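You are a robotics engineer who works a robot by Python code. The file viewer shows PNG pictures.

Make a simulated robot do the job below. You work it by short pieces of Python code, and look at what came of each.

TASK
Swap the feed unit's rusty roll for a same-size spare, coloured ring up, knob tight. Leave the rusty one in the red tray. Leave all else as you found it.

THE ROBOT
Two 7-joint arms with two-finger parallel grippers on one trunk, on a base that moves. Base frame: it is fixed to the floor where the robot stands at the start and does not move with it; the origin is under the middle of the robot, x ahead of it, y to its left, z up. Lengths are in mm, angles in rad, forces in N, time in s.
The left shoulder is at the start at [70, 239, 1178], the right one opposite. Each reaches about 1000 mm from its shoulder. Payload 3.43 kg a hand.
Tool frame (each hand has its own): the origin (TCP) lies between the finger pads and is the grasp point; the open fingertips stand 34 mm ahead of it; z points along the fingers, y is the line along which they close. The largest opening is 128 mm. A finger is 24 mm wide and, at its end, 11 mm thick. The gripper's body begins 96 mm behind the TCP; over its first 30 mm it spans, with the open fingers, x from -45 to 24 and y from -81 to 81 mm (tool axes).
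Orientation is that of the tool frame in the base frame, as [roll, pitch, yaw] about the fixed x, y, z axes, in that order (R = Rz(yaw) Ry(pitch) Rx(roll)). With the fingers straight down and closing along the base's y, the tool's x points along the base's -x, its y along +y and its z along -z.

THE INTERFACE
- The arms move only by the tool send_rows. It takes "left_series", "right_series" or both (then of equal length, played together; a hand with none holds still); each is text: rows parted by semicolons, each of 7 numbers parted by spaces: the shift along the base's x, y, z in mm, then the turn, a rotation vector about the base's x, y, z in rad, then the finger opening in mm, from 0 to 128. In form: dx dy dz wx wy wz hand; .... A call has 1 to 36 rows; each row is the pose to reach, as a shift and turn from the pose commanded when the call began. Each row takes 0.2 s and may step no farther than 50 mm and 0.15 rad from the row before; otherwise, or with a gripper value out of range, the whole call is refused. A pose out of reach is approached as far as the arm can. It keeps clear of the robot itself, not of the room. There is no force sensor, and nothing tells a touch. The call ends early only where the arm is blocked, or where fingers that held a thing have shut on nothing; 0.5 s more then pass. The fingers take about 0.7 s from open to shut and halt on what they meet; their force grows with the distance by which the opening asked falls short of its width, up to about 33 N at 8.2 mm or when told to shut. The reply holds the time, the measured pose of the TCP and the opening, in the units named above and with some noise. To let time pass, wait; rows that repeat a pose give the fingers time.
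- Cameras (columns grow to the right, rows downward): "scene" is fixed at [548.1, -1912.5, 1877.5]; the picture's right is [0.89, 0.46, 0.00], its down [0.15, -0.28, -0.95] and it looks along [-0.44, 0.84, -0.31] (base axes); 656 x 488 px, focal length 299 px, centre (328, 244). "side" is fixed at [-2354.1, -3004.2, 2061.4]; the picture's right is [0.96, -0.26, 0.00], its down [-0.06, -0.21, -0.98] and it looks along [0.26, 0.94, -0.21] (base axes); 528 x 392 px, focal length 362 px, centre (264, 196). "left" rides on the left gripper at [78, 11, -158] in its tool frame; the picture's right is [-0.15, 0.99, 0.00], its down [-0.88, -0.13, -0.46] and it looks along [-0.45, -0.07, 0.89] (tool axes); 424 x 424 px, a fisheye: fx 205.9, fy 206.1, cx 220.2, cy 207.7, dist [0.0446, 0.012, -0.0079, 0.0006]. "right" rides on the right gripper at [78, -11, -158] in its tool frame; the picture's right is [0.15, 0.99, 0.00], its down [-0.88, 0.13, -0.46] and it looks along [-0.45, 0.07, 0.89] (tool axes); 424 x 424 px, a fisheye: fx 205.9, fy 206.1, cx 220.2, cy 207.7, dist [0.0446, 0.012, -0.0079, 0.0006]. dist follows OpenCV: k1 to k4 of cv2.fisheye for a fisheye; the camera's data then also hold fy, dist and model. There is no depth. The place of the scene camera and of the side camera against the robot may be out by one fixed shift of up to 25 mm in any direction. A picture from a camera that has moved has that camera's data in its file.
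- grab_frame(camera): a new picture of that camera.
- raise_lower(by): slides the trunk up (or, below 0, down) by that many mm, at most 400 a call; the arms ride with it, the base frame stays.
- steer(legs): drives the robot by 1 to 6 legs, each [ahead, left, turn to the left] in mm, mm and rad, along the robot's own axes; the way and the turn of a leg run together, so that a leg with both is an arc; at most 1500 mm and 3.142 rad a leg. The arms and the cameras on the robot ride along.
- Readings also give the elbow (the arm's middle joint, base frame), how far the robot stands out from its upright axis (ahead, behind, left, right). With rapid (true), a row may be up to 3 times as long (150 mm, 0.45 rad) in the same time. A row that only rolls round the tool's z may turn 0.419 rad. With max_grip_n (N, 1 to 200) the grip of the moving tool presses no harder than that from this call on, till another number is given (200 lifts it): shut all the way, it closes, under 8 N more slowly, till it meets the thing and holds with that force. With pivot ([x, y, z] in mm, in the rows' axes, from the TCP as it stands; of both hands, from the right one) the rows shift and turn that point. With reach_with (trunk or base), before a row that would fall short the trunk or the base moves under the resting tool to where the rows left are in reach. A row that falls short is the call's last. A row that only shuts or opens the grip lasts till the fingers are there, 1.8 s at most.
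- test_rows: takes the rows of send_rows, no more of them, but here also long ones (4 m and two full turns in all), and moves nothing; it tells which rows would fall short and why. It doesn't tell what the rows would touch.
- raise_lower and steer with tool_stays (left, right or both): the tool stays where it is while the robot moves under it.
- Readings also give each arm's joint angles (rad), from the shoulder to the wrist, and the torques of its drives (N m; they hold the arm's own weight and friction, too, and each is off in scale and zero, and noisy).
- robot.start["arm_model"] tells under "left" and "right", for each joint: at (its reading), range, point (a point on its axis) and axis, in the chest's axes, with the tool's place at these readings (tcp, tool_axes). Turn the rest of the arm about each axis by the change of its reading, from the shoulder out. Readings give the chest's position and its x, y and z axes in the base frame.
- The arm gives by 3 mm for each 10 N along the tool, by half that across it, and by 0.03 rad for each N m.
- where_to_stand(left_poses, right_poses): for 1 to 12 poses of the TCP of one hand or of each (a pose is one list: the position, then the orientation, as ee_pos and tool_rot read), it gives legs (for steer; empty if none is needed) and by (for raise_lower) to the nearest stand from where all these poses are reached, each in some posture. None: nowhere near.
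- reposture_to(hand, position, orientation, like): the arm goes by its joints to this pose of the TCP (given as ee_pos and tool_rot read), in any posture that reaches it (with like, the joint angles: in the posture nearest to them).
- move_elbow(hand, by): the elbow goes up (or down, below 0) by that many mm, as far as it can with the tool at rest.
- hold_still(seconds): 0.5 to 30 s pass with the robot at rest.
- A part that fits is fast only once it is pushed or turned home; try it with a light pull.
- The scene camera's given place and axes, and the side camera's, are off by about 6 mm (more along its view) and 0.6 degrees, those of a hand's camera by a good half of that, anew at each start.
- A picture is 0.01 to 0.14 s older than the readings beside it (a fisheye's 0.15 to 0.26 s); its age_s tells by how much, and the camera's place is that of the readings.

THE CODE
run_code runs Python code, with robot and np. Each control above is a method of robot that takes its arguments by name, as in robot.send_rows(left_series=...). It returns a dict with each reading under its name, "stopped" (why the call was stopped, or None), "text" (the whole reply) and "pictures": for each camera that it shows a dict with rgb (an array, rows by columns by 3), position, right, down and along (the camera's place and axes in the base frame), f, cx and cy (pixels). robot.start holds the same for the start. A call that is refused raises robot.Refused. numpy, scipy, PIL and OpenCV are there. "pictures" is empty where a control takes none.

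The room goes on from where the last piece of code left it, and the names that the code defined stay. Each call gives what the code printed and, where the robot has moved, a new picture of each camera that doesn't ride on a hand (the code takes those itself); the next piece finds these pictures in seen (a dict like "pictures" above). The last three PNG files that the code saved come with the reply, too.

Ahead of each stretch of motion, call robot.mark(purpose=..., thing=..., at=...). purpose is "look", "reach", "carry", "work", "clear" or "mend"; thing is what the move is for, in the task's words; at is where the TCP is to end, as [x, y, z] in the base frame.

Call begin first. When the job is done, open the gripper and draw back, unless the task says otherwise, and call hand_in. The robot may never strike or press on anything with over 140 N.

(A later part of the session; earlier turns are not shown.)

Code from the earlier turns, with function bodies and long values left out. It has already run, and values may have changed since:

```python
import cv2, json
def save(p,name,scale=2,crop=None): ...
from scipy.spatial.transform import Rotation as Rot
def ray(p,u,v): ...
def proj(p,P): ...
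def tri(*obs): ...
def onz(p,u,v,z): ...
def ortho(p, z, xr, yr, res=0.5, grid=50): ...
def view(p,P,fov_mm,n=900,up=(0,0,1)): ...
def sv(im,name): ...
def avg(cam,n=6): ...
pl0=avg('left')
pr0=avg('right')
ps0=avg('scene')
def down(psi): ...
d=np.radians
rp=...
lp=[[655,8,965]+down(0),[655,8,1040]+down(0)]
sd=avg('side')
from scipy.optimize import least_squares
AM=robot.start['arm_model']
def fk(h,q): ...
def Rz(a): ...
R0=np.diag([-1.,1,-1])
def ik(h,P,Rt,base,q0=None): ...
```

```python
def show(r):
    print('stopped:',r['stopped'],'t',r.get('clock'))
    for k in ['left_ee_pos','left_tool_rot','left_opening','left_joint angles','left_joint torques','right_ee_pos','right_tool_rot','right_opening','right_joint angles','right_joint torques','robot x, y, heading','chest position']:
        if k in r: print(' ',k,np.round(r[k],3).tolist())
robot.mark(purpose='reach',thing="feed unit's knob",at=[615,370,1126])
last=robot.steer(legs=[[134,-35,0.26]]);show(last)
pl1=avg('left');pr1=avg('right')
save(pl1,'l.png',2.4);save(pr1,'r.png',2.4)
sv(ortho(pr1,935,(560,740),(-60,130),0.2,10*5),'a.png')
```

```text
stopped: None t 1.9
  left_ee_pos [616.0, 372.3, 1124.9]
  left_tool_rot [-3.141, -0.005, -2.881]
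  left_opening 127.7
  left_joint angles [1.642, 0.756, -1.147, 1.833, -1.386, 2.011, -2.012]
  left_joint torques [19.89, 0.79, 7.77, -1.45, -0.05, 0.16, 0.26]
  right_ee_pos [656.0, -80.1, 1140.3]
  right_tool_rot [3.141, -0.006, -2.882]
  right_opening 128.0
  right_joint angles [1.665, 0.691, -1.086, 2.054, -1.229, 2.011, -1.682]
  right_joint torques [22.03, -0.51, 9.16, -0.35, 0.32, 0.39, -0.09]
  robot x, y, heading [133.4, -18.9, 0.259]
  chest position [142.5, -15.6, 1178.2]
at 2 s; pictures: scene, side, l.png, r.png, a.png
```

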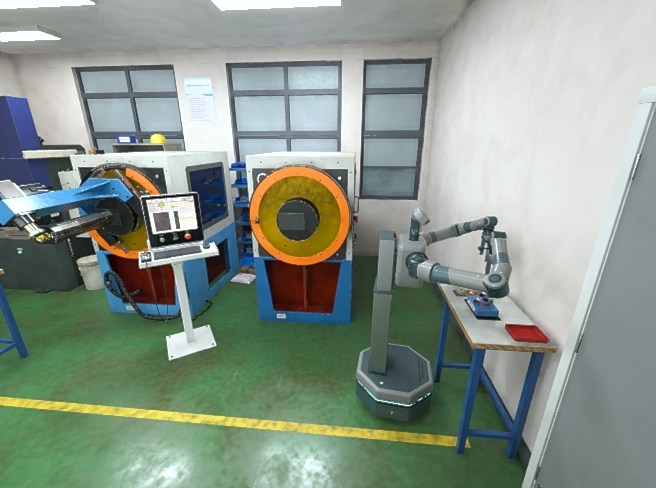

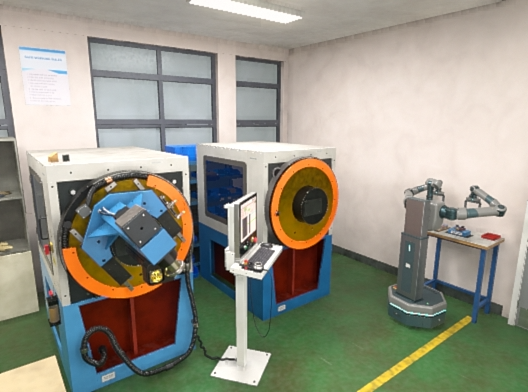

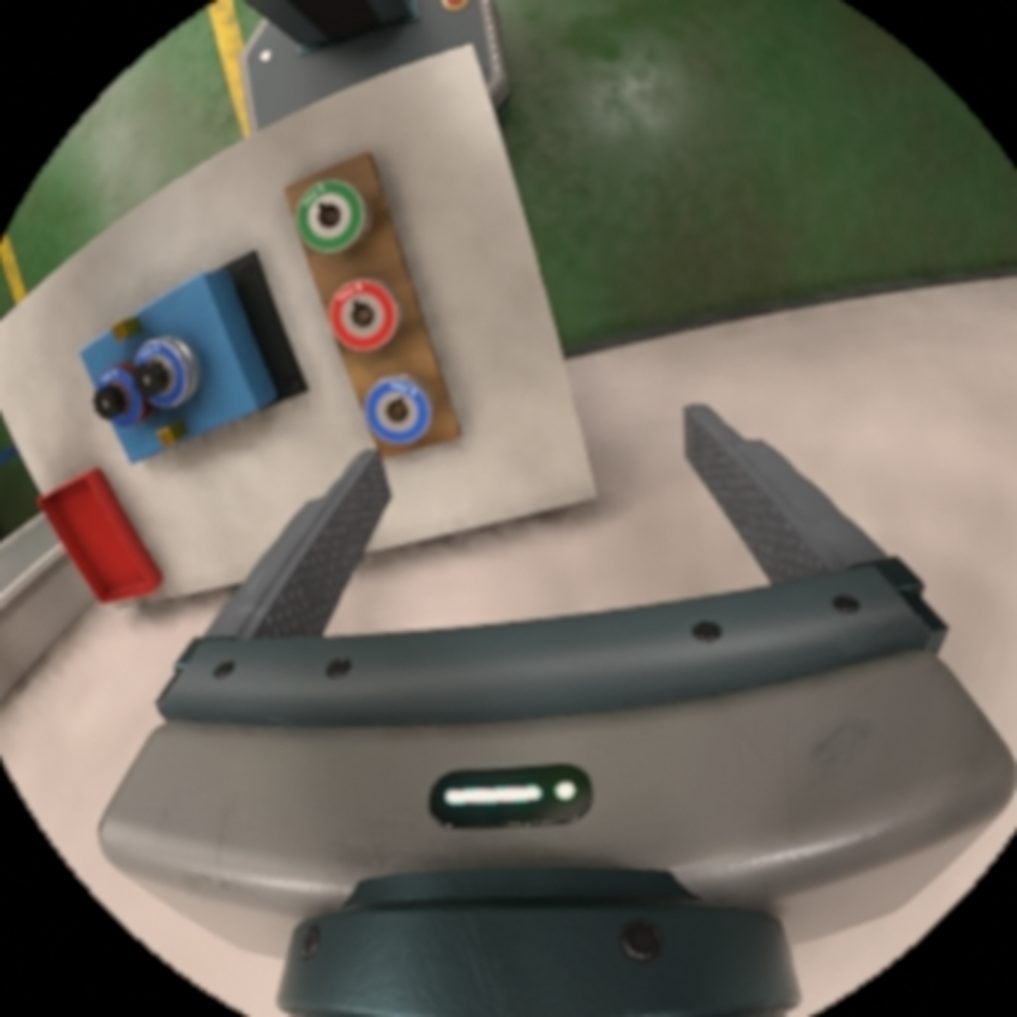

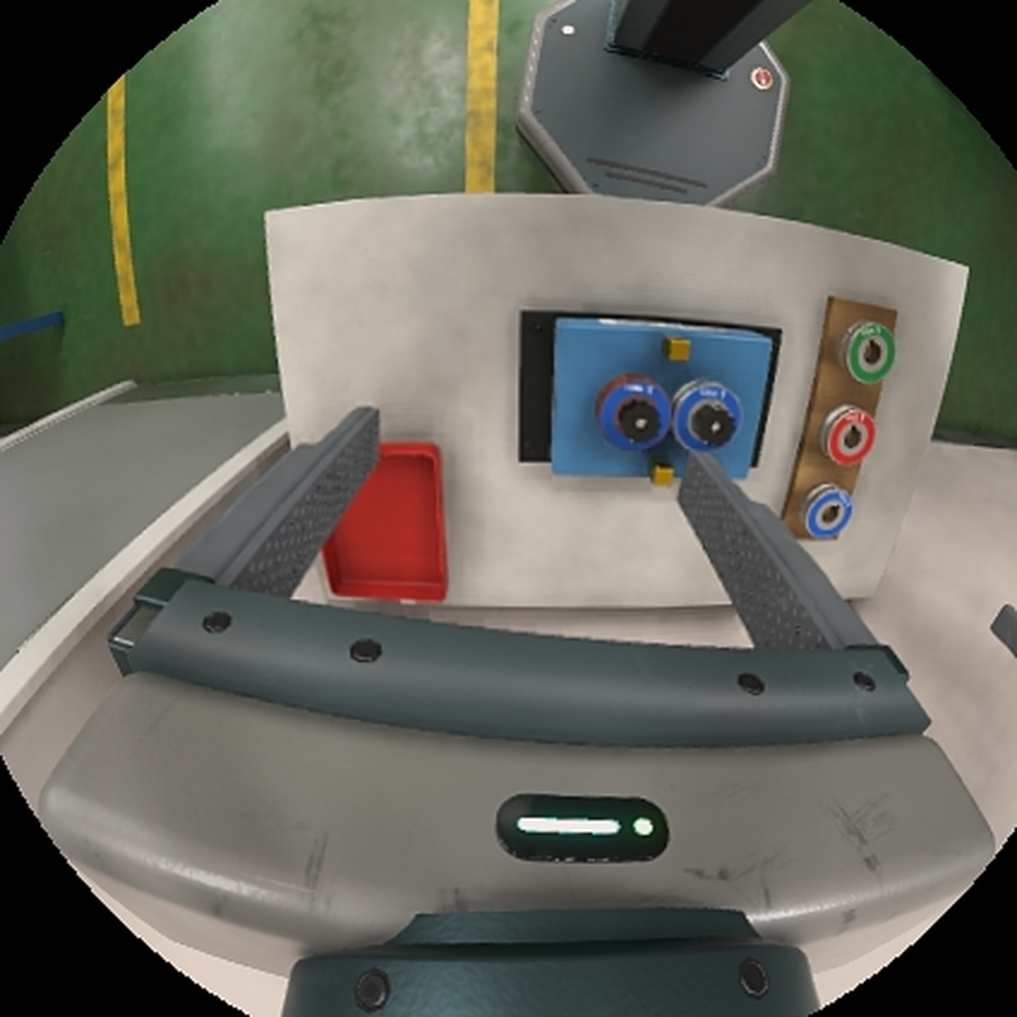

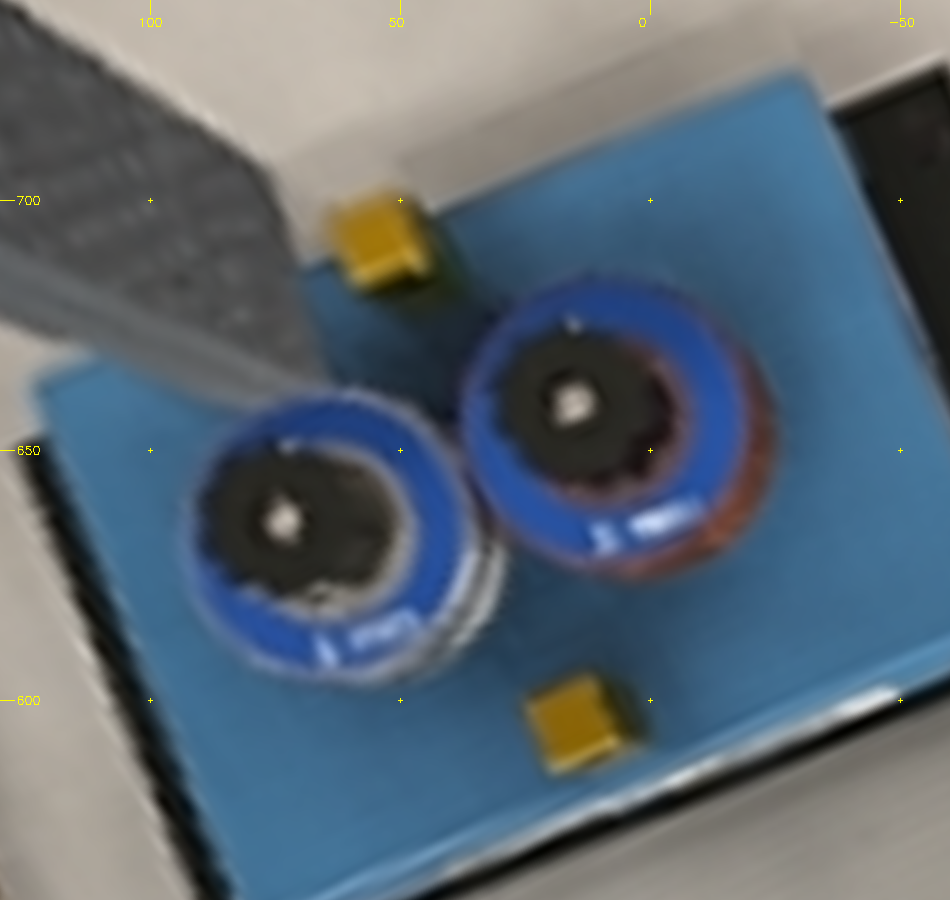

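```python
def zoom(p,c,half,name,sc=None):
    sc=sc or int(450/half)
    u0=int(c[0]-half);v0=int(c[1]-half)
    M=np.array([[1/sc,0,u0],[0,1/sc,v0]],float)
    im=cv2.warpAffine(np.asarray(p['rgb']).astype(np.uint8),M,(2*half*sc,2*half*sc),flags=cv2.INTER_CUBIC|cv2.WARP_INVERSE_MAP)
    st=5 if half<30 else 10
    for k in range(2*half):
        if (u0+k)%st==0: cv2.line(im,(k*sc,0),(k*sc,8),(255,255,0));cv2.putText(im,str(u0+k),(k*sc-12,20),0,0.4,(255,255,0))
        if (v0+k)%st==0: cv2.line(im,(0,k*sc),(8,k*sc),(255,255,0));cv2.putText(im,str(v0+k),(10,k*sc+4),0,0.4,(255,255,0))
    print(name,'u=%d+X/%d v=%d+Y/%d'%(u0,sc,v0,sc))
    if name: sv(im,name)
    return im
def blob(p,u,v,r=3,sign=1):
    g=np.asarray(p['rgb'],float).mean(2)*sign
    for _ in range(3):
        u0,v0=int(round(u)),int(round(v));w=g[v0-r:v0+r+1,u0-r:u0+r+1];yy,xx=np.mgrid[-r:r+1,-r:r+1]
        m=(xx**2+yy**2<=r*r+1)
        w=np.clip(w-(w[m].min()*0.6+w[m].max()*0.4),0,None)*m
        u=u0+(w*xx).sum()/w.sum();v=v0+(w*yy).sum()/w.sum()
    return u,v
o=[(pl0,*blob(pl0,109.3,222.8,2)),(pr0,*blob(pr0,300.5,248.2,2)),(pl1,*blob(pl1,43.5,167.7,2)),(pr1,*blob(pr1,266.6,176,2))]
print([x[1:] for x in o]);print(tri(*o));print(tri(o[1],o[3]),tri(o[0],o[2]))
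zoom(pl1,(58,160),32,'a.png');zoom(pr1,(277,170),36,'b.png')
sv(ortho(pr1,882,(700,1020),(-300,0),0.4),'c.png')
print(tri((pl1,98/2.4,470/2.4),(pr1,440/2.4,443/2.4),(pr0,557/2.4,613/2.4)))
print(tri((pl1,968/2.4*0+472/2.4,45/2.4),(pr1,968/2.4,268/2.4),(pr0,980/2.4,336/2.4),(pl0,547/2.4,103/2.4)))
print(tri((pr1,266/2.4,213/2.4),(pr0,358/2.4,462/2.4)))
```

```text
[(np.float64(109.21262604121), np.float64(222.96492766330556)), (np.float64(300.5422020660116), np.float64(248.27714789619552)), (np.float64(43.55120167189133), np.float64(167.96969696969697)), (np.float64(266.72258225324026), np.float64(175.88023429710867))]
(array([655.4,   9.6, 954.3]), [2.4, 1.6, 1.8, 1.1])
(array([654. ,   7.7, 958.6]), [0.8, 0.8]) (array([6.593e+02, 9.000e-01, 9.444e+02]), [1.5, 1.5])
a.png u=26+X/14 v=128+Y/14
b.png u=241+X/12 v=134+Y/12
(array([ 769.7, -122.3,  863.8]), [2.9, 3.1, 1.6])
(array([355.4, 297.6, 858.8]), [3.8, 1.6, 2.3, 0.9])
(array([ 619.3, -353.3,  852.8]), [2.4, 2.4])
at 2 s; pictures: a.png, b.png, c.png
```

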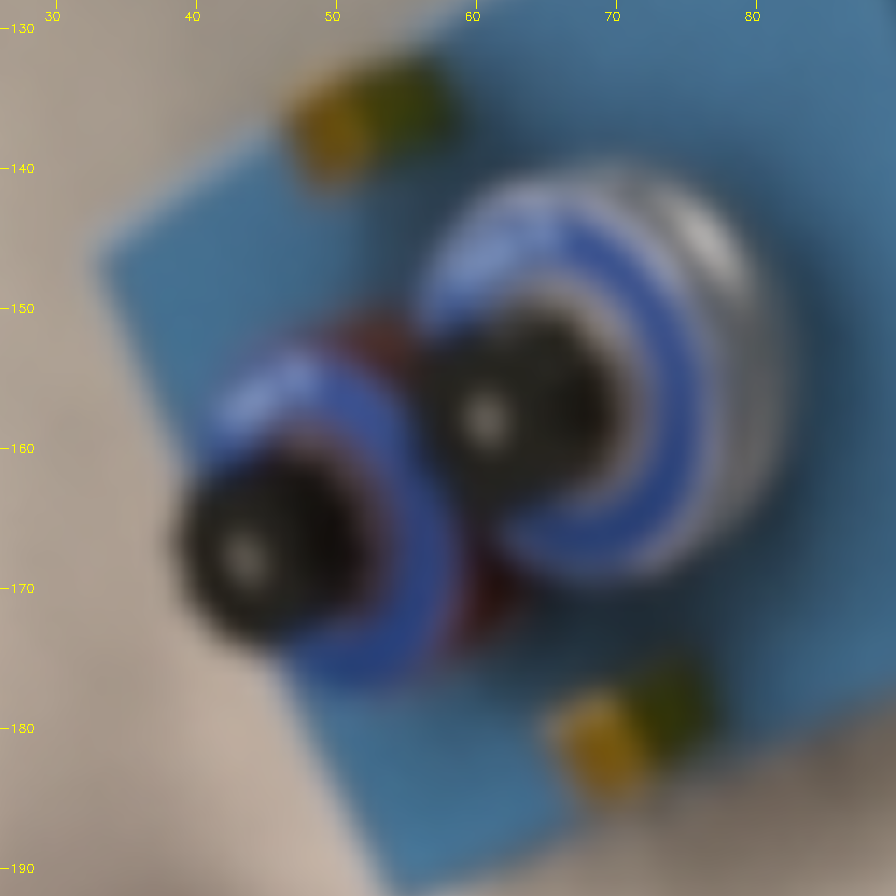

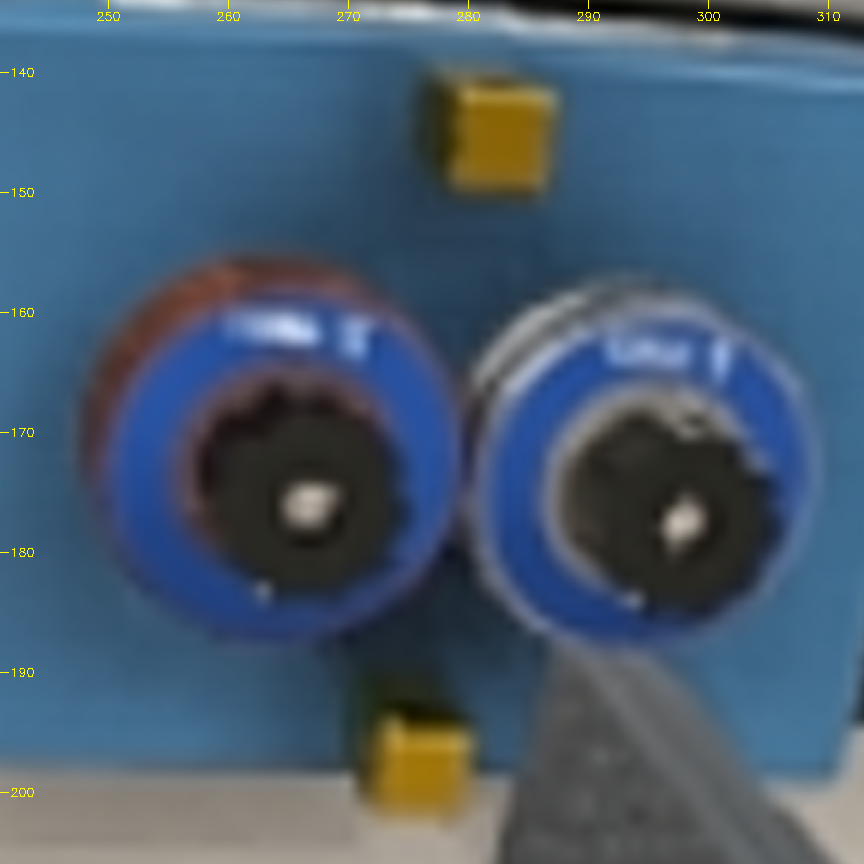

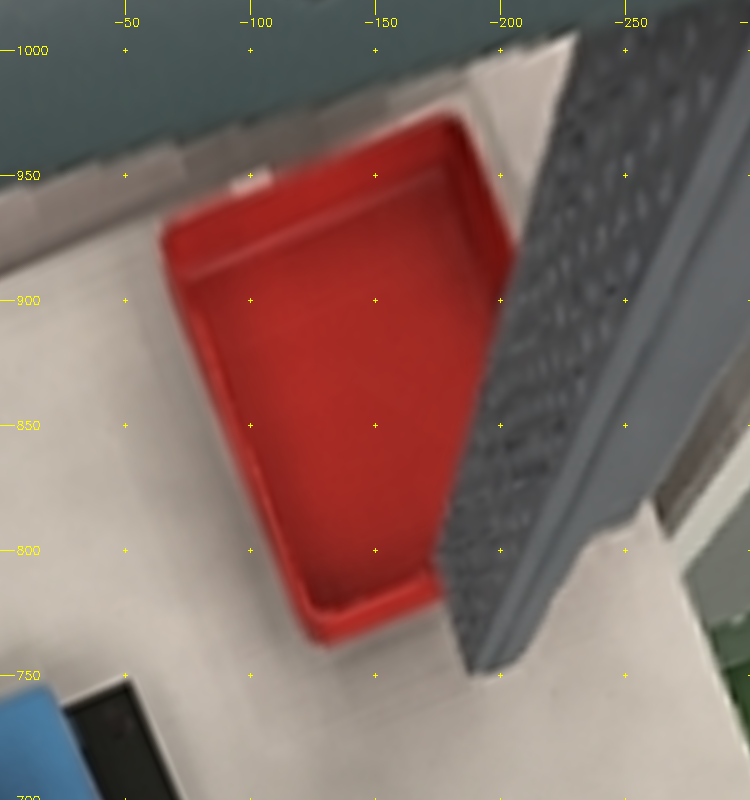

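```python
for i in range(4):
    g=robot.grab_frame(camera='right');p=g['pictures']['right'];print(list(g.keys()),p['position'],p['along'])
def Rof(r,h): return Rot.from_euler('xyz',r[h+'_tool_rot']).as_matrix()
def psiof(Rm): M=Rm@R0.T; return np.arctan2(M[1,0]-M[0,1],M[0,0]+M[1,1])
cmd={h:dict(p=np.array(last[h+'_ee_pos'],float),R=Rof(last,h),o=128.,psi=psiof(Rof(last,h))) for h in ['left','right']}
def ease(n,a=0.3):
    t=np.arange(1,n+1)/n;v=1/(1-a)
    return np.where(t<a,v*t*t/(2*a),np.where(t>1-a,1-v*(1-t)**2/(2*a),v*(t-a/2)))
def path(h,pts,psi=None,o=None,n=10,turn=(0,1),op=(0,1),rad=40,a=0.3):
    c=cmd[h];P=[c['p']]+[np.array(x,float) for x in pts];dense=[P[0]]
    for i in range(1,len(P)-1):
        a1=P[i-1]-P[i];b1=P[i+1]-P[i];la=np.linalg.norm(a1);lb=np.linalg.norm(b1)
        A=P[i]+a1/la*min(rad,la*.5);B=P[i]+b1/lb*min(rad,lb*.5)
        for t in np.linspace(0,1,15): dense.append((1-t)**2*A+2*t*(1-t)*P[i]+t*t*B)
    dense.append(P[-1]);dense=np.array(dense);S=np.r_[0,np.cumsum(np.linalg.norm(np.diff(dense,axis=0),axis=1)+1e-9)]
    psi=c['psi'] if psi is None else psi;o=c['o'] if o is None else o
    tilt=Rot.from_matrix(c['R']@(Rz(c['psi'])@R0).T).as_rotvec();out=[]
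    for s in ease(n,a):
        p=np.array([np.interp(s*S[-1],S,dense[:,k]) for k in range(3)])
        st=np.clip((s-turn[0])/(turn[1]-turn[0]),0,1);so=np.clip((s-op[0])/(op[1]-op[0]),0,1)
        ps=c['psi']+(psi-c['psi'])*st
        out.append(dict(p=p,R=Rot.from_rotvec(tilt*(1-s)).as_matrix()@Rz(ps)@R0,o=c['o']+(o-c['o'])*so,psi=ps))
    return out
def W(p,psi,o): return dict(p=np.array(p,float),R=Rz(psi)@R0,o=float(o),psi=psi)
def txt(h,rows):
    c=cmd[h]
    return '; '.join(' '.join('%.2f'%x for x in (w['p']-c['p']))+' '+' '.join('%.5f'%x for x in Rot.from_matrix(w['R']@c['R'].T).as_rotvec())+' %.1f'%w['o'] for w in rows)
def args(left,right):
    k={}
    if left:k['left_series']=txt('left',left)
    if right:k['right_series']=txt('right',right)
    return k
def test(left=None,right=None): print(robot.test_rows(**args(left,right))['text'])
def go(left=None,right=None,quiet=False,**kw):
    global last
    r=robot.send_rows(**args(left,right),**kw);last=r
    if r['stopped']: print('STOPPED',r['text'])
    for h,rows in (('left',left),('right',right)):
        if rows:
            cmd[h]=dict(rows[-1])
            if not quiet: print(h,'t',r['clock'],'pos',np.round(r[h+'_ee_pos'],1),'err',(np.array(r[h+'_ee_pos'])-cmd[h]['p']).round(1),Rot.from_matrix(Rof(r,h)@cmd[h]['R'].T).as_rotvec().round(3),'open',r[h+'_opening'],'\n   q',np.round(r[h+'_joint angles'],2),'tau',np.round(r[h+'_joint torques'],2))
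    return r
Lr=path('left',[[655.4,9.5,1040]],d(-58),52,n=14)
Rr=path('right',[[735,-250,1010]],d(15),76,n=10);Rr+= [Rr[-1]]*4
test(Lr,Rr)
```

```text
['stopped', 'text', 'taken', 'pictures'] [ 585.8 -111.2 1298.5] [ 0.4148  0.1784 -0.8922]
['stopped', 'text', 'taken', 'pictures'] [ 585.8 -111.2 1298.5] [ 0.4148  0.1784 -0.8922]
['stopped', 'text', 'taken', 'pictures'] [ 585.8 -111.2 1298.5] [ 0.4148  0.1784 -0.8922]
['stopped', 'text', 'taken', 'pictures'] [ 585.8 -111.2 1298.5] [ 0.4148  0.1784 -0.8922]
every row is in reach
at 2 s; pictures: scene, side
```

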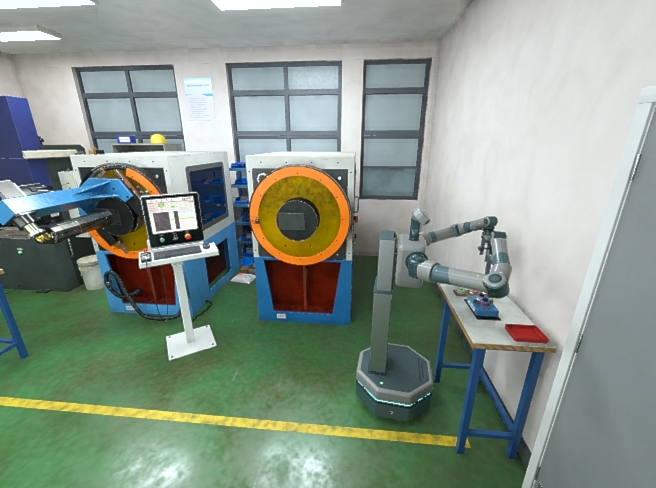

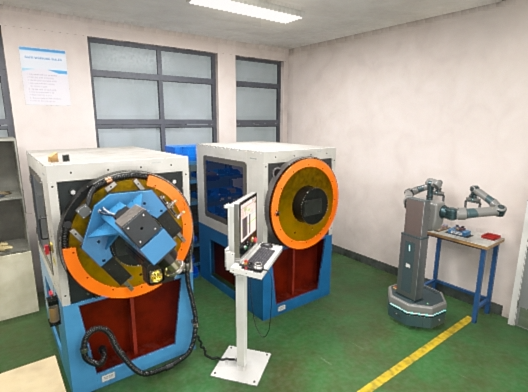

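```python
robot.mark(purpose='reach',thing="knob of the rusty roll",at=[655,9,975])
go(Lr,Rr)
pl2=avg('left');pr2=avg('right');rd2=last
save(pl2,'l.png',2.4);save(pr2,'r.png',2.4)
print(proj(pl2,[655.4,9.6,954.3]),proj(pr2,[655.4,9.6,954.3]))
zoom(pr2,proj(pr2,[645,25,950]),40,'a.png');
```

```text
left t 6.0 pos [ 653.5    9.3 1041.7] err [-1.9 -0.2  1.7] [ 0.001  0.001 -0.003] open 52.3 
   q [ 1.72  0.06 -1.48  1.69 -1.41  1.65 -2.77] tau [20.63  1.42  7.79 -2.27 -0.15  0.09  0.22]
right t 6.0 pos [ 733.  -252.6 1011.7] err [-2.  -2.6  1.7] [-0.001 -0.003 -0.   ] open 76.9 
   q [ 1.61  1.14 -1.41  2.02 -1.48  1.74 -2.25] tau [17.55 -1.09  9.95  0.97  0.26  0.44 -0.08]
[221.87994103 173.47878051] [399.25647666 207.34926802]
a.png u=365+X/11 v=164+Y/11
at 6 s; pictures: scene, side, l.png, r.png, a.png
```

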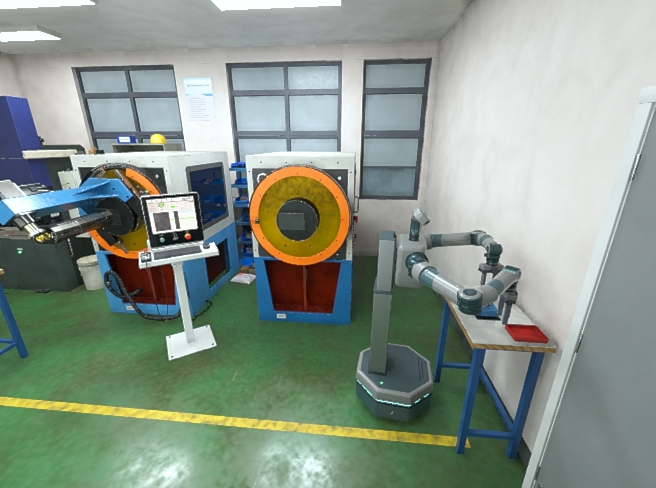

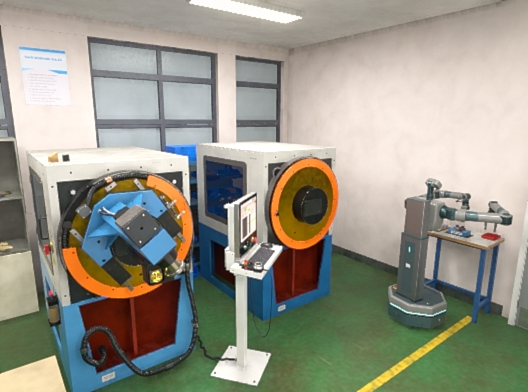

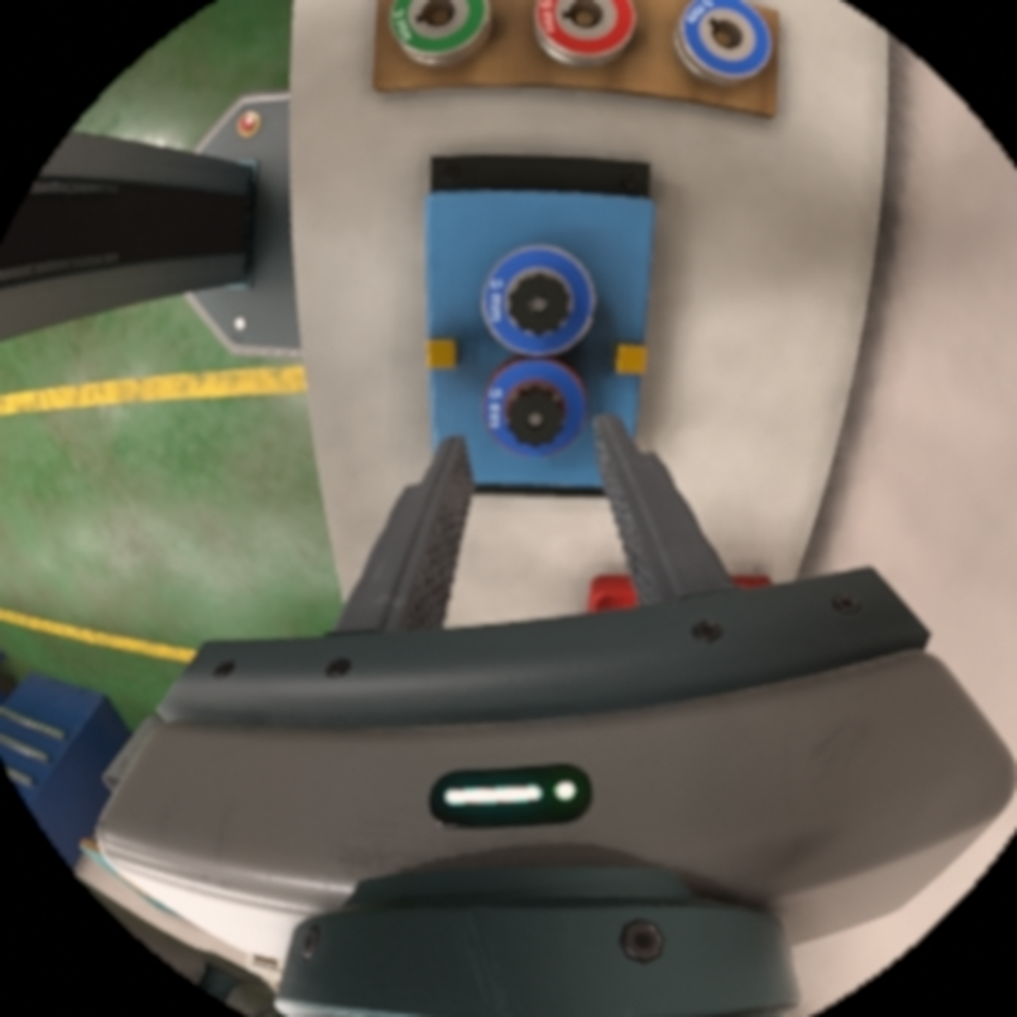

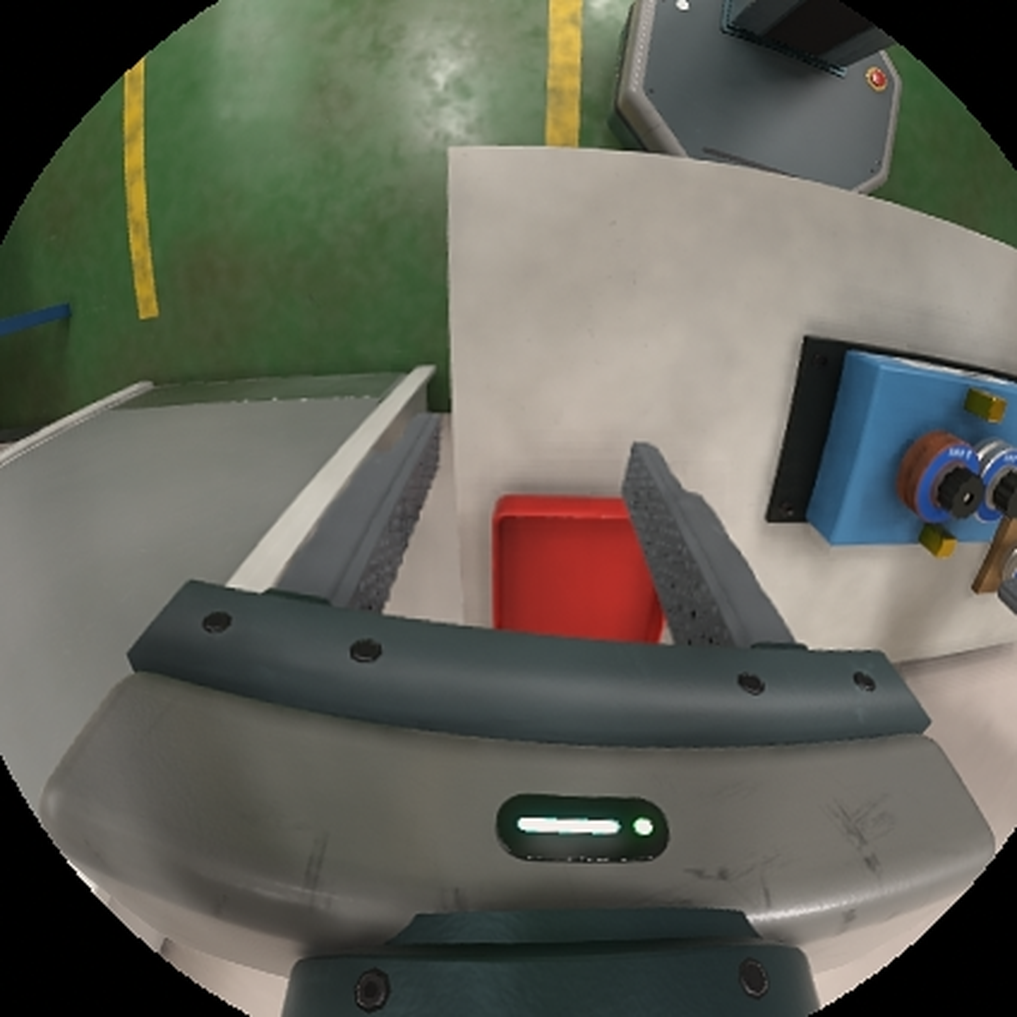

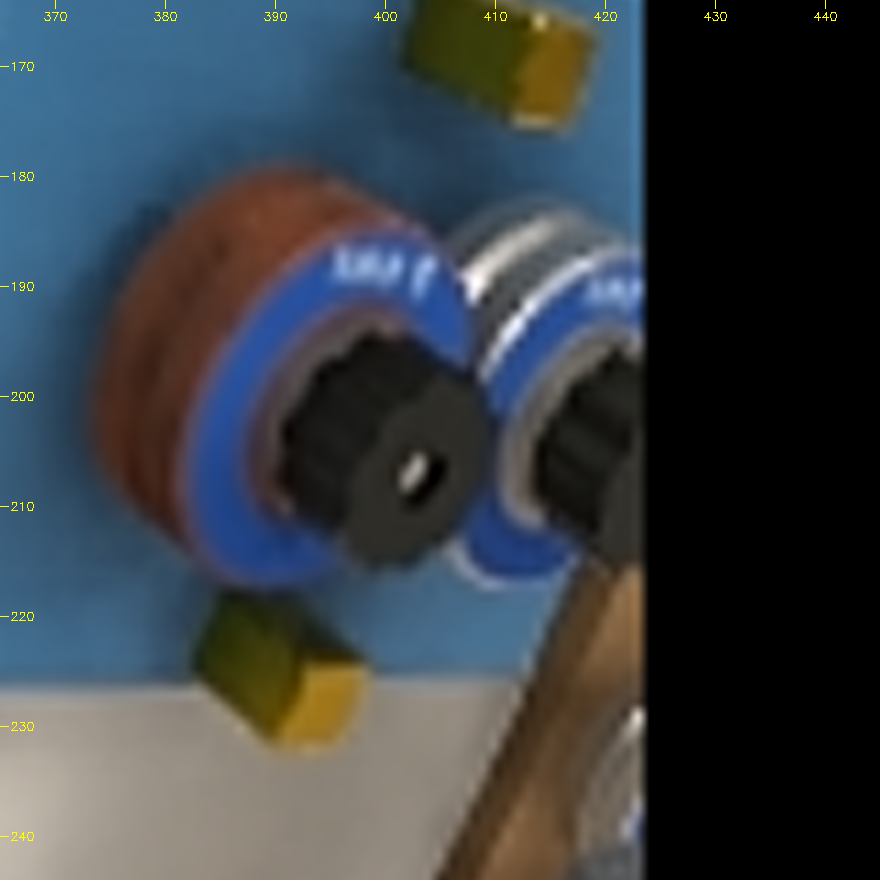

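```python
def tool_overlay(p,r,h,c,half,sc,pts):
    im=zoom(p,c,half,None,sc);u0=int(c[0]-half);v0=int(c[1]-half)
    for q in pts:
        uv=proj(p,np.array(r[h+'_ee_pos'])+Rof(r,h)@np.array(q,float))
        cv2.circle(im,(int(round((uv[0]-u0)*sc)),int(round((uv[1]-v0)*sc))),3,(255,0,0),-1)
    return im
def tips(o): return [[x,s*(o/2+t),34] for x in (-12,12) for s in (-1,1) for t in (0,11)]
st=robot.start
A=np.hstack([tool_overlay(pl0,st,'left',(152,198),20,12,tips(127.7)),tool_overlay(pl0,st,'left',(292,180),20,12,tips(127.7))])
B=np.hstack([tool_overlay(pl2,rd2,'left',(190,192),20,12,tips(52.3)),tool_overlay(pl2,rd2,'left',(254,184),20,12,tips(52.3))])
sv(np.vstack([A,B]),'a.png')
A=np.hstack([tool_overlay(pr0,st,'right',(152,180),20,12,tips(128)),tool_overlay(pr0,st,'right',(290,198),20,12,tips(128))])
B=np.hstack([tool_overlay(pr2,rd2,'right',(178,182),20,12,tips(76.9)),tool_overlay(pr2,rd2,'right',(266,194),20,12,tips(76.9))])
sv(np.vstack([A,B]),'b.png')
zoom(pl2,(223,150),56,'c.png');
```

```text
None u=132+X/12 v=178+Y/12
None u=272+X/12 v=160+Y/12
None u=170+X/12 v=172+Y/12
None u=234+X/12 v=164+Y/12
None u=132+X/12 v=160+Y/12
None u=270+X/12 v=178+Y/12
None u=158+X/12 v=162+Y/12
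None u=246+X/12 v=174+Y/12
c.png u=167+X/8 v=94+Y/8
at 6 s; pictures: a.png, b.png, c.png
```

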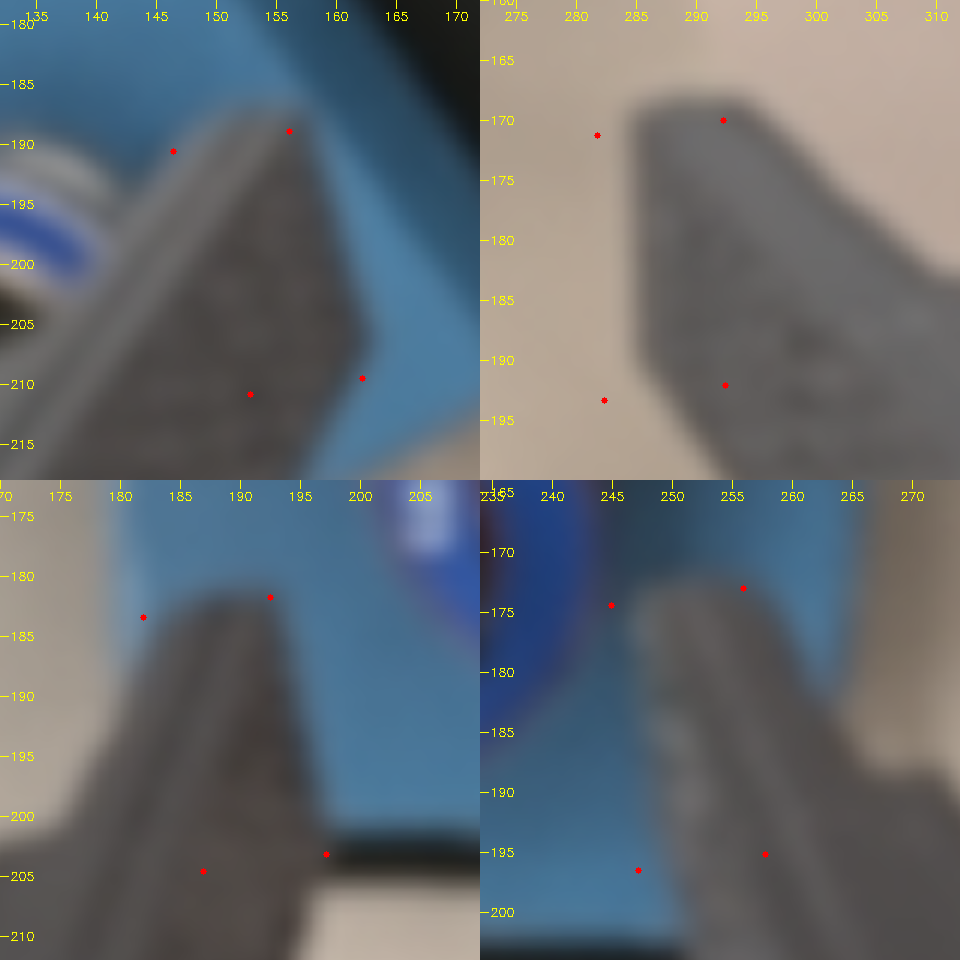

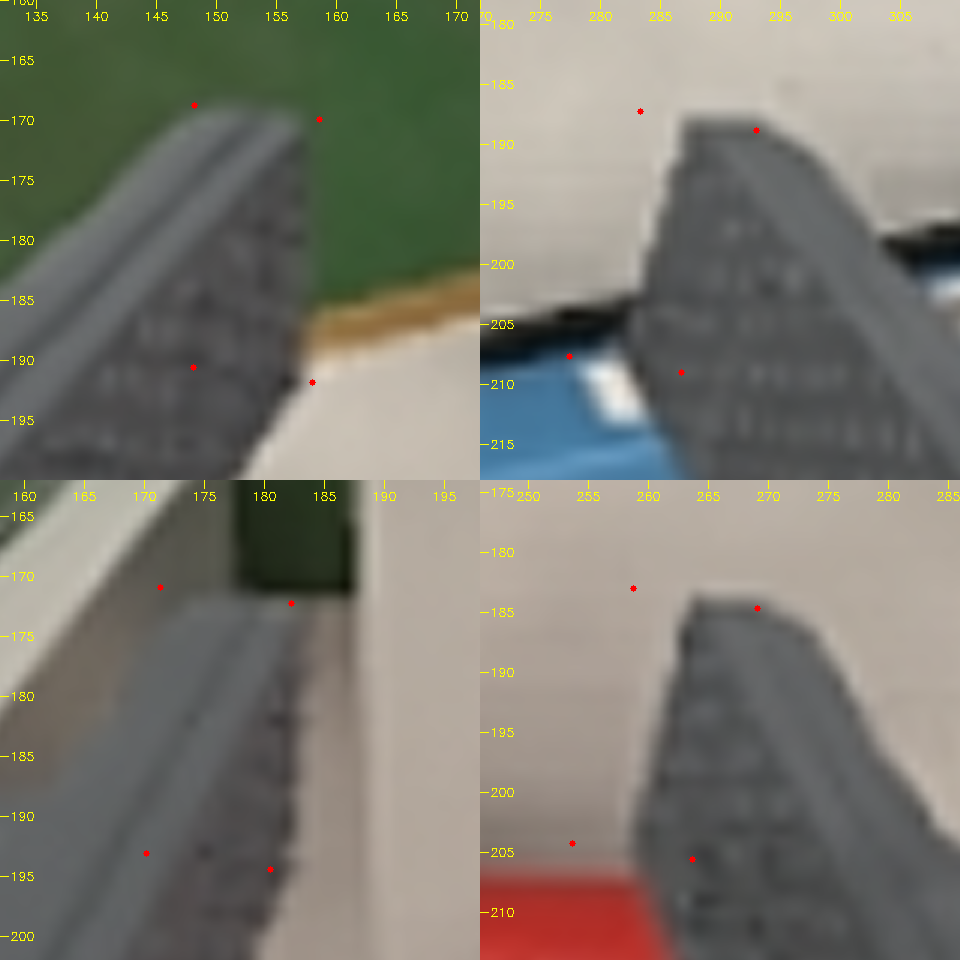

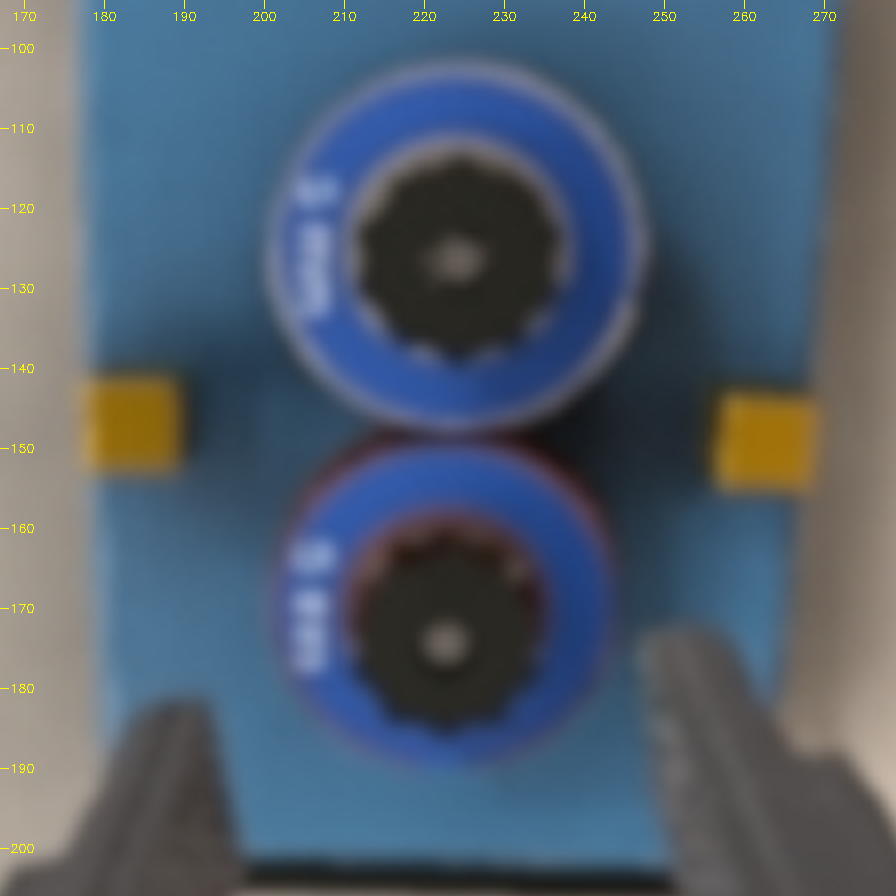

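```python
def camR(p): return np.array([p['right'],p['down'],p['along']],float).T
for p,r,h in [(pl0,st,'left'),(pl2,rd2,'left'),(pr0,st,'right'),(pr2,rd2,'right')]:
    print((Rof(r,h).T@(p['position']-np.array(r[h+'_ee_pos']))).round(2),Rot.from_matrix(Rof(r,h).T@camR(p)).as_rotvec().round(4))
from scipy.ndimage import map_coordinates, gaussian_filter1d
def sample(p,P,img=None):
    uv=proj(p,P);img=np.asarray(p['rgb'],float) if img is None else img
    if img.ndim==2: return map_coordinates(img,[uv[...,1],uv[...,0]],order=3,mode='nearest')
    return np.stack([map_coordinates(img[...,k],[uv[...,1],uv[...,0]],order=3,mode='nearest') for k in range(3)],-1)
def colmap(p,col):
    im=np.asarray(p['rgb'],float);r,g,b=im[...,0],im[...,1],im[...,2]
    return {'blue':b-g,'red':r-g,'green':g-r}[col]
def ringfit(p,C,col,ri=17.5,ro=27.5,dbg=None):
    C=np.array(C,float);m=colmap(p,col);th=np.linspace(0,2*np.pi,90,endpoint=False);E=np.stack([np.cos(th),np.sin(th),0*th],-1)
    best=None
    gx=np.arange(-8,8.1,1);G=np.stack(np.meshgrid(gx,gx,[0]),-1).reshape(-1,3)
    sc=sample(p,C+G[:,None,:]+E[None]*(ri+ro)/2,m).mean(1)-0.25*sample(p,C+G[:,None,:]+E[None]*(ro+3),m).mean(1)-0.25*sample(p,C+G[:,None,:]+E[None]*(ri-3),m).mean(1);C=C+G[sc.argmax()]
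    for it in range(3):
        pts=[];kind=[];wt=[]
        for k,(r0,sg) in enumerate(((ri,1),(ro,-1))):
            rr=np.arange(r0-3.5,r0+3.5,0.1);S=sample(p,C+E[:,None,:]*rr[None,:,None],m)
            Gd=sg*gaussian_filter1d(S,6,axis=1,order=1,mode='nearest');j=Gd.argmax(1);g=Gd.max(1)
            ok=(j>6)&(j<len(rr)-7)&(g>0.5*np.percentile(g,75))
            Q=C+E*rr[j][:,None];uv=proj(p,Q);ok&=(uv.min(1)>2)&(uv.max(1)<421)
            pts+=list(Q[ok][:,:2]);kind+=[k]*ok.sum()
        pts=np.array(pts);kind=np.array(kind)
        f=lambda x:np.r_[np.linalg.norm(pts-x[:2],axis=1)-x[2:][kind],0.3*(x[2:]-[ri,ro])]
        s=least_squares(f,np.r_[C[:2],ri,ro],loss='cauchy',f_scale=0.3);C[:2]=s.x[:2]
    return C,s.x[2:].round(2),len(pts),round(float(np.median(abs(s.fun))),2)
P0={'rusty':[655.4,9.6,935],'clean':[634,64,935],'green':[506.4,205,893],'red':[585,235.5,893],'blue':[663.5,267,893]}
views={'l0':pl0,'l1':pl1,'l2':pl2,'r0':pr0,'r1':pr1,'r2':pr2}
use={'l0':['green','red','blue'],'l1':['green','red','blue','clean','rusty'],'l2':['rusty','clean','blue'],'r0':['green','red','blue'],'r1':['green','red','blue','clean','rusty'],'r2':['rusty']}
OBS=[]
for v in use:
    for n in use[v]:
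        C,rr,k,e=ringfit(views[v],P0[n],n if n in('green','red') else 'blue');print(v,n,C.round(1),rr,k,e)
        OBS.append((v,n,proj(views[v],C),0.3))
```

```text
[  77.65   12.7  -156.7 ] [-0.3488 -0.4076  1.683 ]
[  77.     11.68 -158.23] [-0.3498 -0.4083  1.6819]
[  77.48  -11.55 -159.16] [-0.3917 -0.3386  1.3964]
[  76.56  -10.37 -158.71] [-0.391  -0.3365  1.395 ]
l0 green [507.7 204.7 893. ] [18.   27.08] 180 0.29
l0 red [586.6 235.5 893. ] [17.57 27.02] 180 0.18
l0 blue [665.2 266.4 893. ] [17.23 27.96] 180 0.24
l1 green [511.5 203.7 893. ] [18.08 27.04] 180 0.24
l1 red [590.3 234.7 893. ] [17.5  27.07] 180 0.17
l1 blue [669.  265.9 893. ] [17.25 27.79] 180 0.19
l1 clean [636.   61.8 935. ] [17.26 27.25] 138 0.35
l1 rusty [657.9   8.6 935. ] [15.7  26.98] 129 0.34
l2 rusty [657.    8.6 935. ] [17.11 27.63] 160 0.21
l2 clean [635.   63.6 935. ] [17.59 27.28] 178 0.19
l2 blue [669.9 268.2 893. ] [17.64 27.66] 158 0.16
r0 green [506.9 208.4 893. ] [17.5  27.67] 180 0.27
r0 red [586.9 239.9 893. ] [17.1  28.28] 180 0.32
r0 blue [666.9 271.2 893. ] [16.22 28.44] 180 0.36
r1 green [507.2 205.1 893. ] [17.62 27.37] 180 0.13
r1 red [587.  236.4 893. ] [17.42 27.37] 180 0.22
r1 blue [666.5 267.6 893. ] [17.08 27.69] 180 0.19
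r1 clean [633.4  64.7 935. ] [17.7 27.2] 144 0.21
r1 rusty [656.2   9.4 935. ] [17.75 27.81] 157 0.28
r2 rusty [651.5  17.8 935. ] [17.96 28.64] 133 0.17
at 6 s; pictures: none, as the robot has not moved
```

```python
def corner(p,u,v,w=3):
    g=cv2.cvtColor(np.asarray(p['rgb']).astype(np.uint8),cv2.COLOR_RGB2GRAY).astype(np.float32)
    c=np.array([[[u,v]]],np.float32);cv2.cornerSubPix(g,c,(w,w),(-1,-1),(3,40,0.001));return c[0,0].astype(float)
cs={'tabL':{'l0':(547,103),'l1':(472,45),'r0':(980,336),'r1':(968,268)},
    'tabR':{'r0':(358,462),'r1':(266,213),'r2':(449,147)},
    'plateRN':{'r0':(603,503),'r1':(521,311),'r2':(805,335)},
    'plateRF':{'r0':(622,611),'r1':(520,461),'r2':(767,521)}}
for n in cs:
    oo=[]
    for v,(a,b) in cs[n].items():
        c0=np.array([a/2.4-.3,b/2.4-.3]);c=corner(views[v],*c0,4);oo.append((views[v],*c));print(n,v,(c-c0).round(1),end='; ')
        if np.linalg.norm(c-c0)<1.5: OBS.append((v,n,c,0.5))
    P0[n]=tri(*oo)[0];print(tri(*oo))
TIP={'l':[(127.7,-1,1,157.7,186.7),(127.7,-1,-1,163.2,207.3),(127.7,1,1,284.2,168.5),(127.7,1,-1,285.0,190.3),(52.3,-1,1,193.2,180.5),(52.3,-1,-1,197.6,201.5),(52.3,1,1,246.3,172.5),(52.3,1,-1,248.6,194.5)],
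     'r':[(128,-1,1,157.7,169.6),(128,-1,-1,157.3,190.7),(128,1,1,287,187.4),(128,1,-1,282,206.5),(76.7,-1,1,183.6,172),(76.7,-1,-1,182.3,193),(76.7,1,1,263.7,183.3),(76.7,1,-1,258.7,204)]}
NOM={'l':(np.array([77.7,11.5,-157.9]),Rot.from_rotvec([-0.3493,-0.408,1.6825]).as_matrix()),'r':(np.array([77.7,-11.4,-158.1]),Rot.from_rotvec([-0.3913,-0.3375,1.3957]).as_matrix())}
def adj(p,m,e=np.zeros(6)):
    q=dict(p);Rc=camR(p);Rn=Rc@Rot.from_rotvec(m[3:]+e[3:]).as_matrix()
    q['position']=np.array(p['position'])+Rc@(m[:3]+e[:3]);q['right'],q['down'],q['along']=Rn.T;return q
def toolcam(h,m):
    q=dict(pl0);q['position']=NOM[h][0];q['right'],q['down'],q['along']=NOM[h][1].T;return adj(q,m)
def BA():
    global MNT,PT,VE
    vs=list(views);ns=sorted({o[1] for o in OBS})
    def un(x): return {'l':x[:6],'r':x[6:12]},x[12:15],{v:x[15+6*i:21+6*i] for i,v in enumerate(vs)},{n:x[15+6*len(vs)+3*i:18+6*len(vs)+3*i] for i,n in enumerate(ns)}
    def f(x):
        M,nu,E,P=un(x);r=[];cv={v:adj(views[v],M[v[0]],E[v]) for v in vs}
        for v,n,uv,s in OBS: r+=list((proj(cv[v],P[n])-uv)/s)
        for h in 'lr':
            r+=list(M[h]/[2,2,2,.005,.005,.005]);tc=toolcam(h,M[h])
            for o,s,sx,u,v in TIP[h]: r+=list((proj(tc,[sx*(12+nu[0]),s*(o/2+nu[1]),34+nu[2]])-[u,v])/0.7)
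        r+=list(nu/[1,2,1])
        for v in vs: r+=list(E[v]/[.6,.6,.6,.0015,.0015,.0015])
        r+=[(P['rusty'][2]-P['clean'][2])/.2,(P['green'][2]-P['red'][2])/.2,(P['blue'][2]-P['red'][2])/.2,(P['tabL'][2]-P['tabR'][2])/.5]
        return np.array(r)
    x0=np.r_[np.zeros(15+6*len(vs)),np.concatenate([P0[n] for n in ns])]
    s=least_squares(f,x0,x_scale='jac',loss='soft_l1',f_scale=2);MNT,nu,VE,PT=un(s.x)
    sd=un(np.sqrt(np.diag(np.linalg.inv(s.jac.T@s.jac))))
    print('rms',np.sqrt(np.mean(s.fun**2)).round(2),'nu',nu.round(2))
    for h in 'lr':print(h,MNT[h].round(4),sd[0][h].round(4))
    for n in ns:print(n,PT[n].round(1),sd[3][n].round(1))
BA()
def cal(v): return adj(views[v],MNT[v[0]],VE[v])
def circles(p,c,half,cs,name=None,sc=None):
    sc=sc or int(450/half);im=zoom(p,c,half,None,sc);u0=int(c[0]-half);v0=int(c[1]-half)
    th=np.linspace(0,2*np.pi,48,endpoint=False)
    for C,r,col in cs:
        for uv in proj(p,np.array(C,float)+r*np.stack([np.cos(th),np.sin(th),0*th],-1)):
            cv2.circle(im,(int(round((uv[0]-u0)*sc)),int(round((uv[1]-v0)*sc))),1,col,-1)
    if name: sv(im,name)
    return im
K=PT['rusty'];Z=np.array([0,0,1.]);Y=(255,255,0);G_=(0,255,0);C_=(0,255,255)
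mod=[(K,29,Y),(K-20*Z,29,Y),(K+20*Z,15,G_),(K+2*Z,15,C_),(K+23*Z,4,G_)]
circles(cal('r2'),(394,200),26,mod,'a.png');circles(cal('l2'),(223,170),26,mod,'b.png');circles(cal('l1'),(52,162),22,mod,'c.png');
```

```text
tabL l0 [-0.6 -0.3]; tabL l1 [-0.2 -0.8]; tabL r0 [ 0.6 -0.4]; tabL r1 [ 0.5 -0.2]; (array([353.9, 296.4, 860. ]), [0.7, 3.4, 2.9, 1.0])
tabR r0 [ 0. -0.]; tabR r1 [-0.8 -0.3]; tabR r2 [-0.9  0.3]; (array([ 616.9, -353.9,  857.6]), [3.8, 3.3, 1.7])
plateRN r0 [-0.5  0.7]; plateRN r1 [-0.1 -0.1]; plateRN r2 [-0.3  0.1]; (array([ 622.8, -102.4,  866.3]), [0.6, 1.6, 1.1])
plateRF r0 [-0.2  0. ]; plateRF r1 [-0.4  0.3]; plateRF r2 [-1.  -0.1]; (array([752. , -49.8, 868.3]), [0.2, 1.3, 1.4])
rms 0.57 nu [-0.44  0.97 -0.28]
l [ 0.8249  1.0176 -0.463  -0.007  -0.0073  0.0019] [0.7439 0.8536 1.3603 0.0035 0.0031 0.0023]
r [-1.0851e+00  8.0160e-01  3.6188e+00 -2.2000e-03 -5.5000e-03  3.5000e-03] [0.6318 0.7642 1.4621 0.003  0.0026 0.002 ]
blue [671.  263.6 893.3] [1.  0.8 1.6]
clean [635.8  60.9 938.9] [0.7 0.7 1.5]
green [512.3 202.2 893.3] [0.8 0.7 1.6]
plateRF [756.5 -52.2 865.4] [1.4 1.5 2.8]
plateRN [ 627.1 -103.9  863.3] [1.  1.1 2.4]
red [591.6 232.8 893.3] [0.9 0.8 1.6]
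rusty [657.5   6.5 938.9] [0.7 0.7 1.5]
tabL [358.3 295.3 856.9] [1.2 1.1 2.1]
tabR [ 619.7 -355.3  856.8] [1.2 1.3 2.1]
None u=368+X/17 v=174+Y/17
None u=197+X/17 v=144+Y/17
None u=30+X/20 v=140+Y/20
at 6 s; pictures: a.png, b.png, c.png
```

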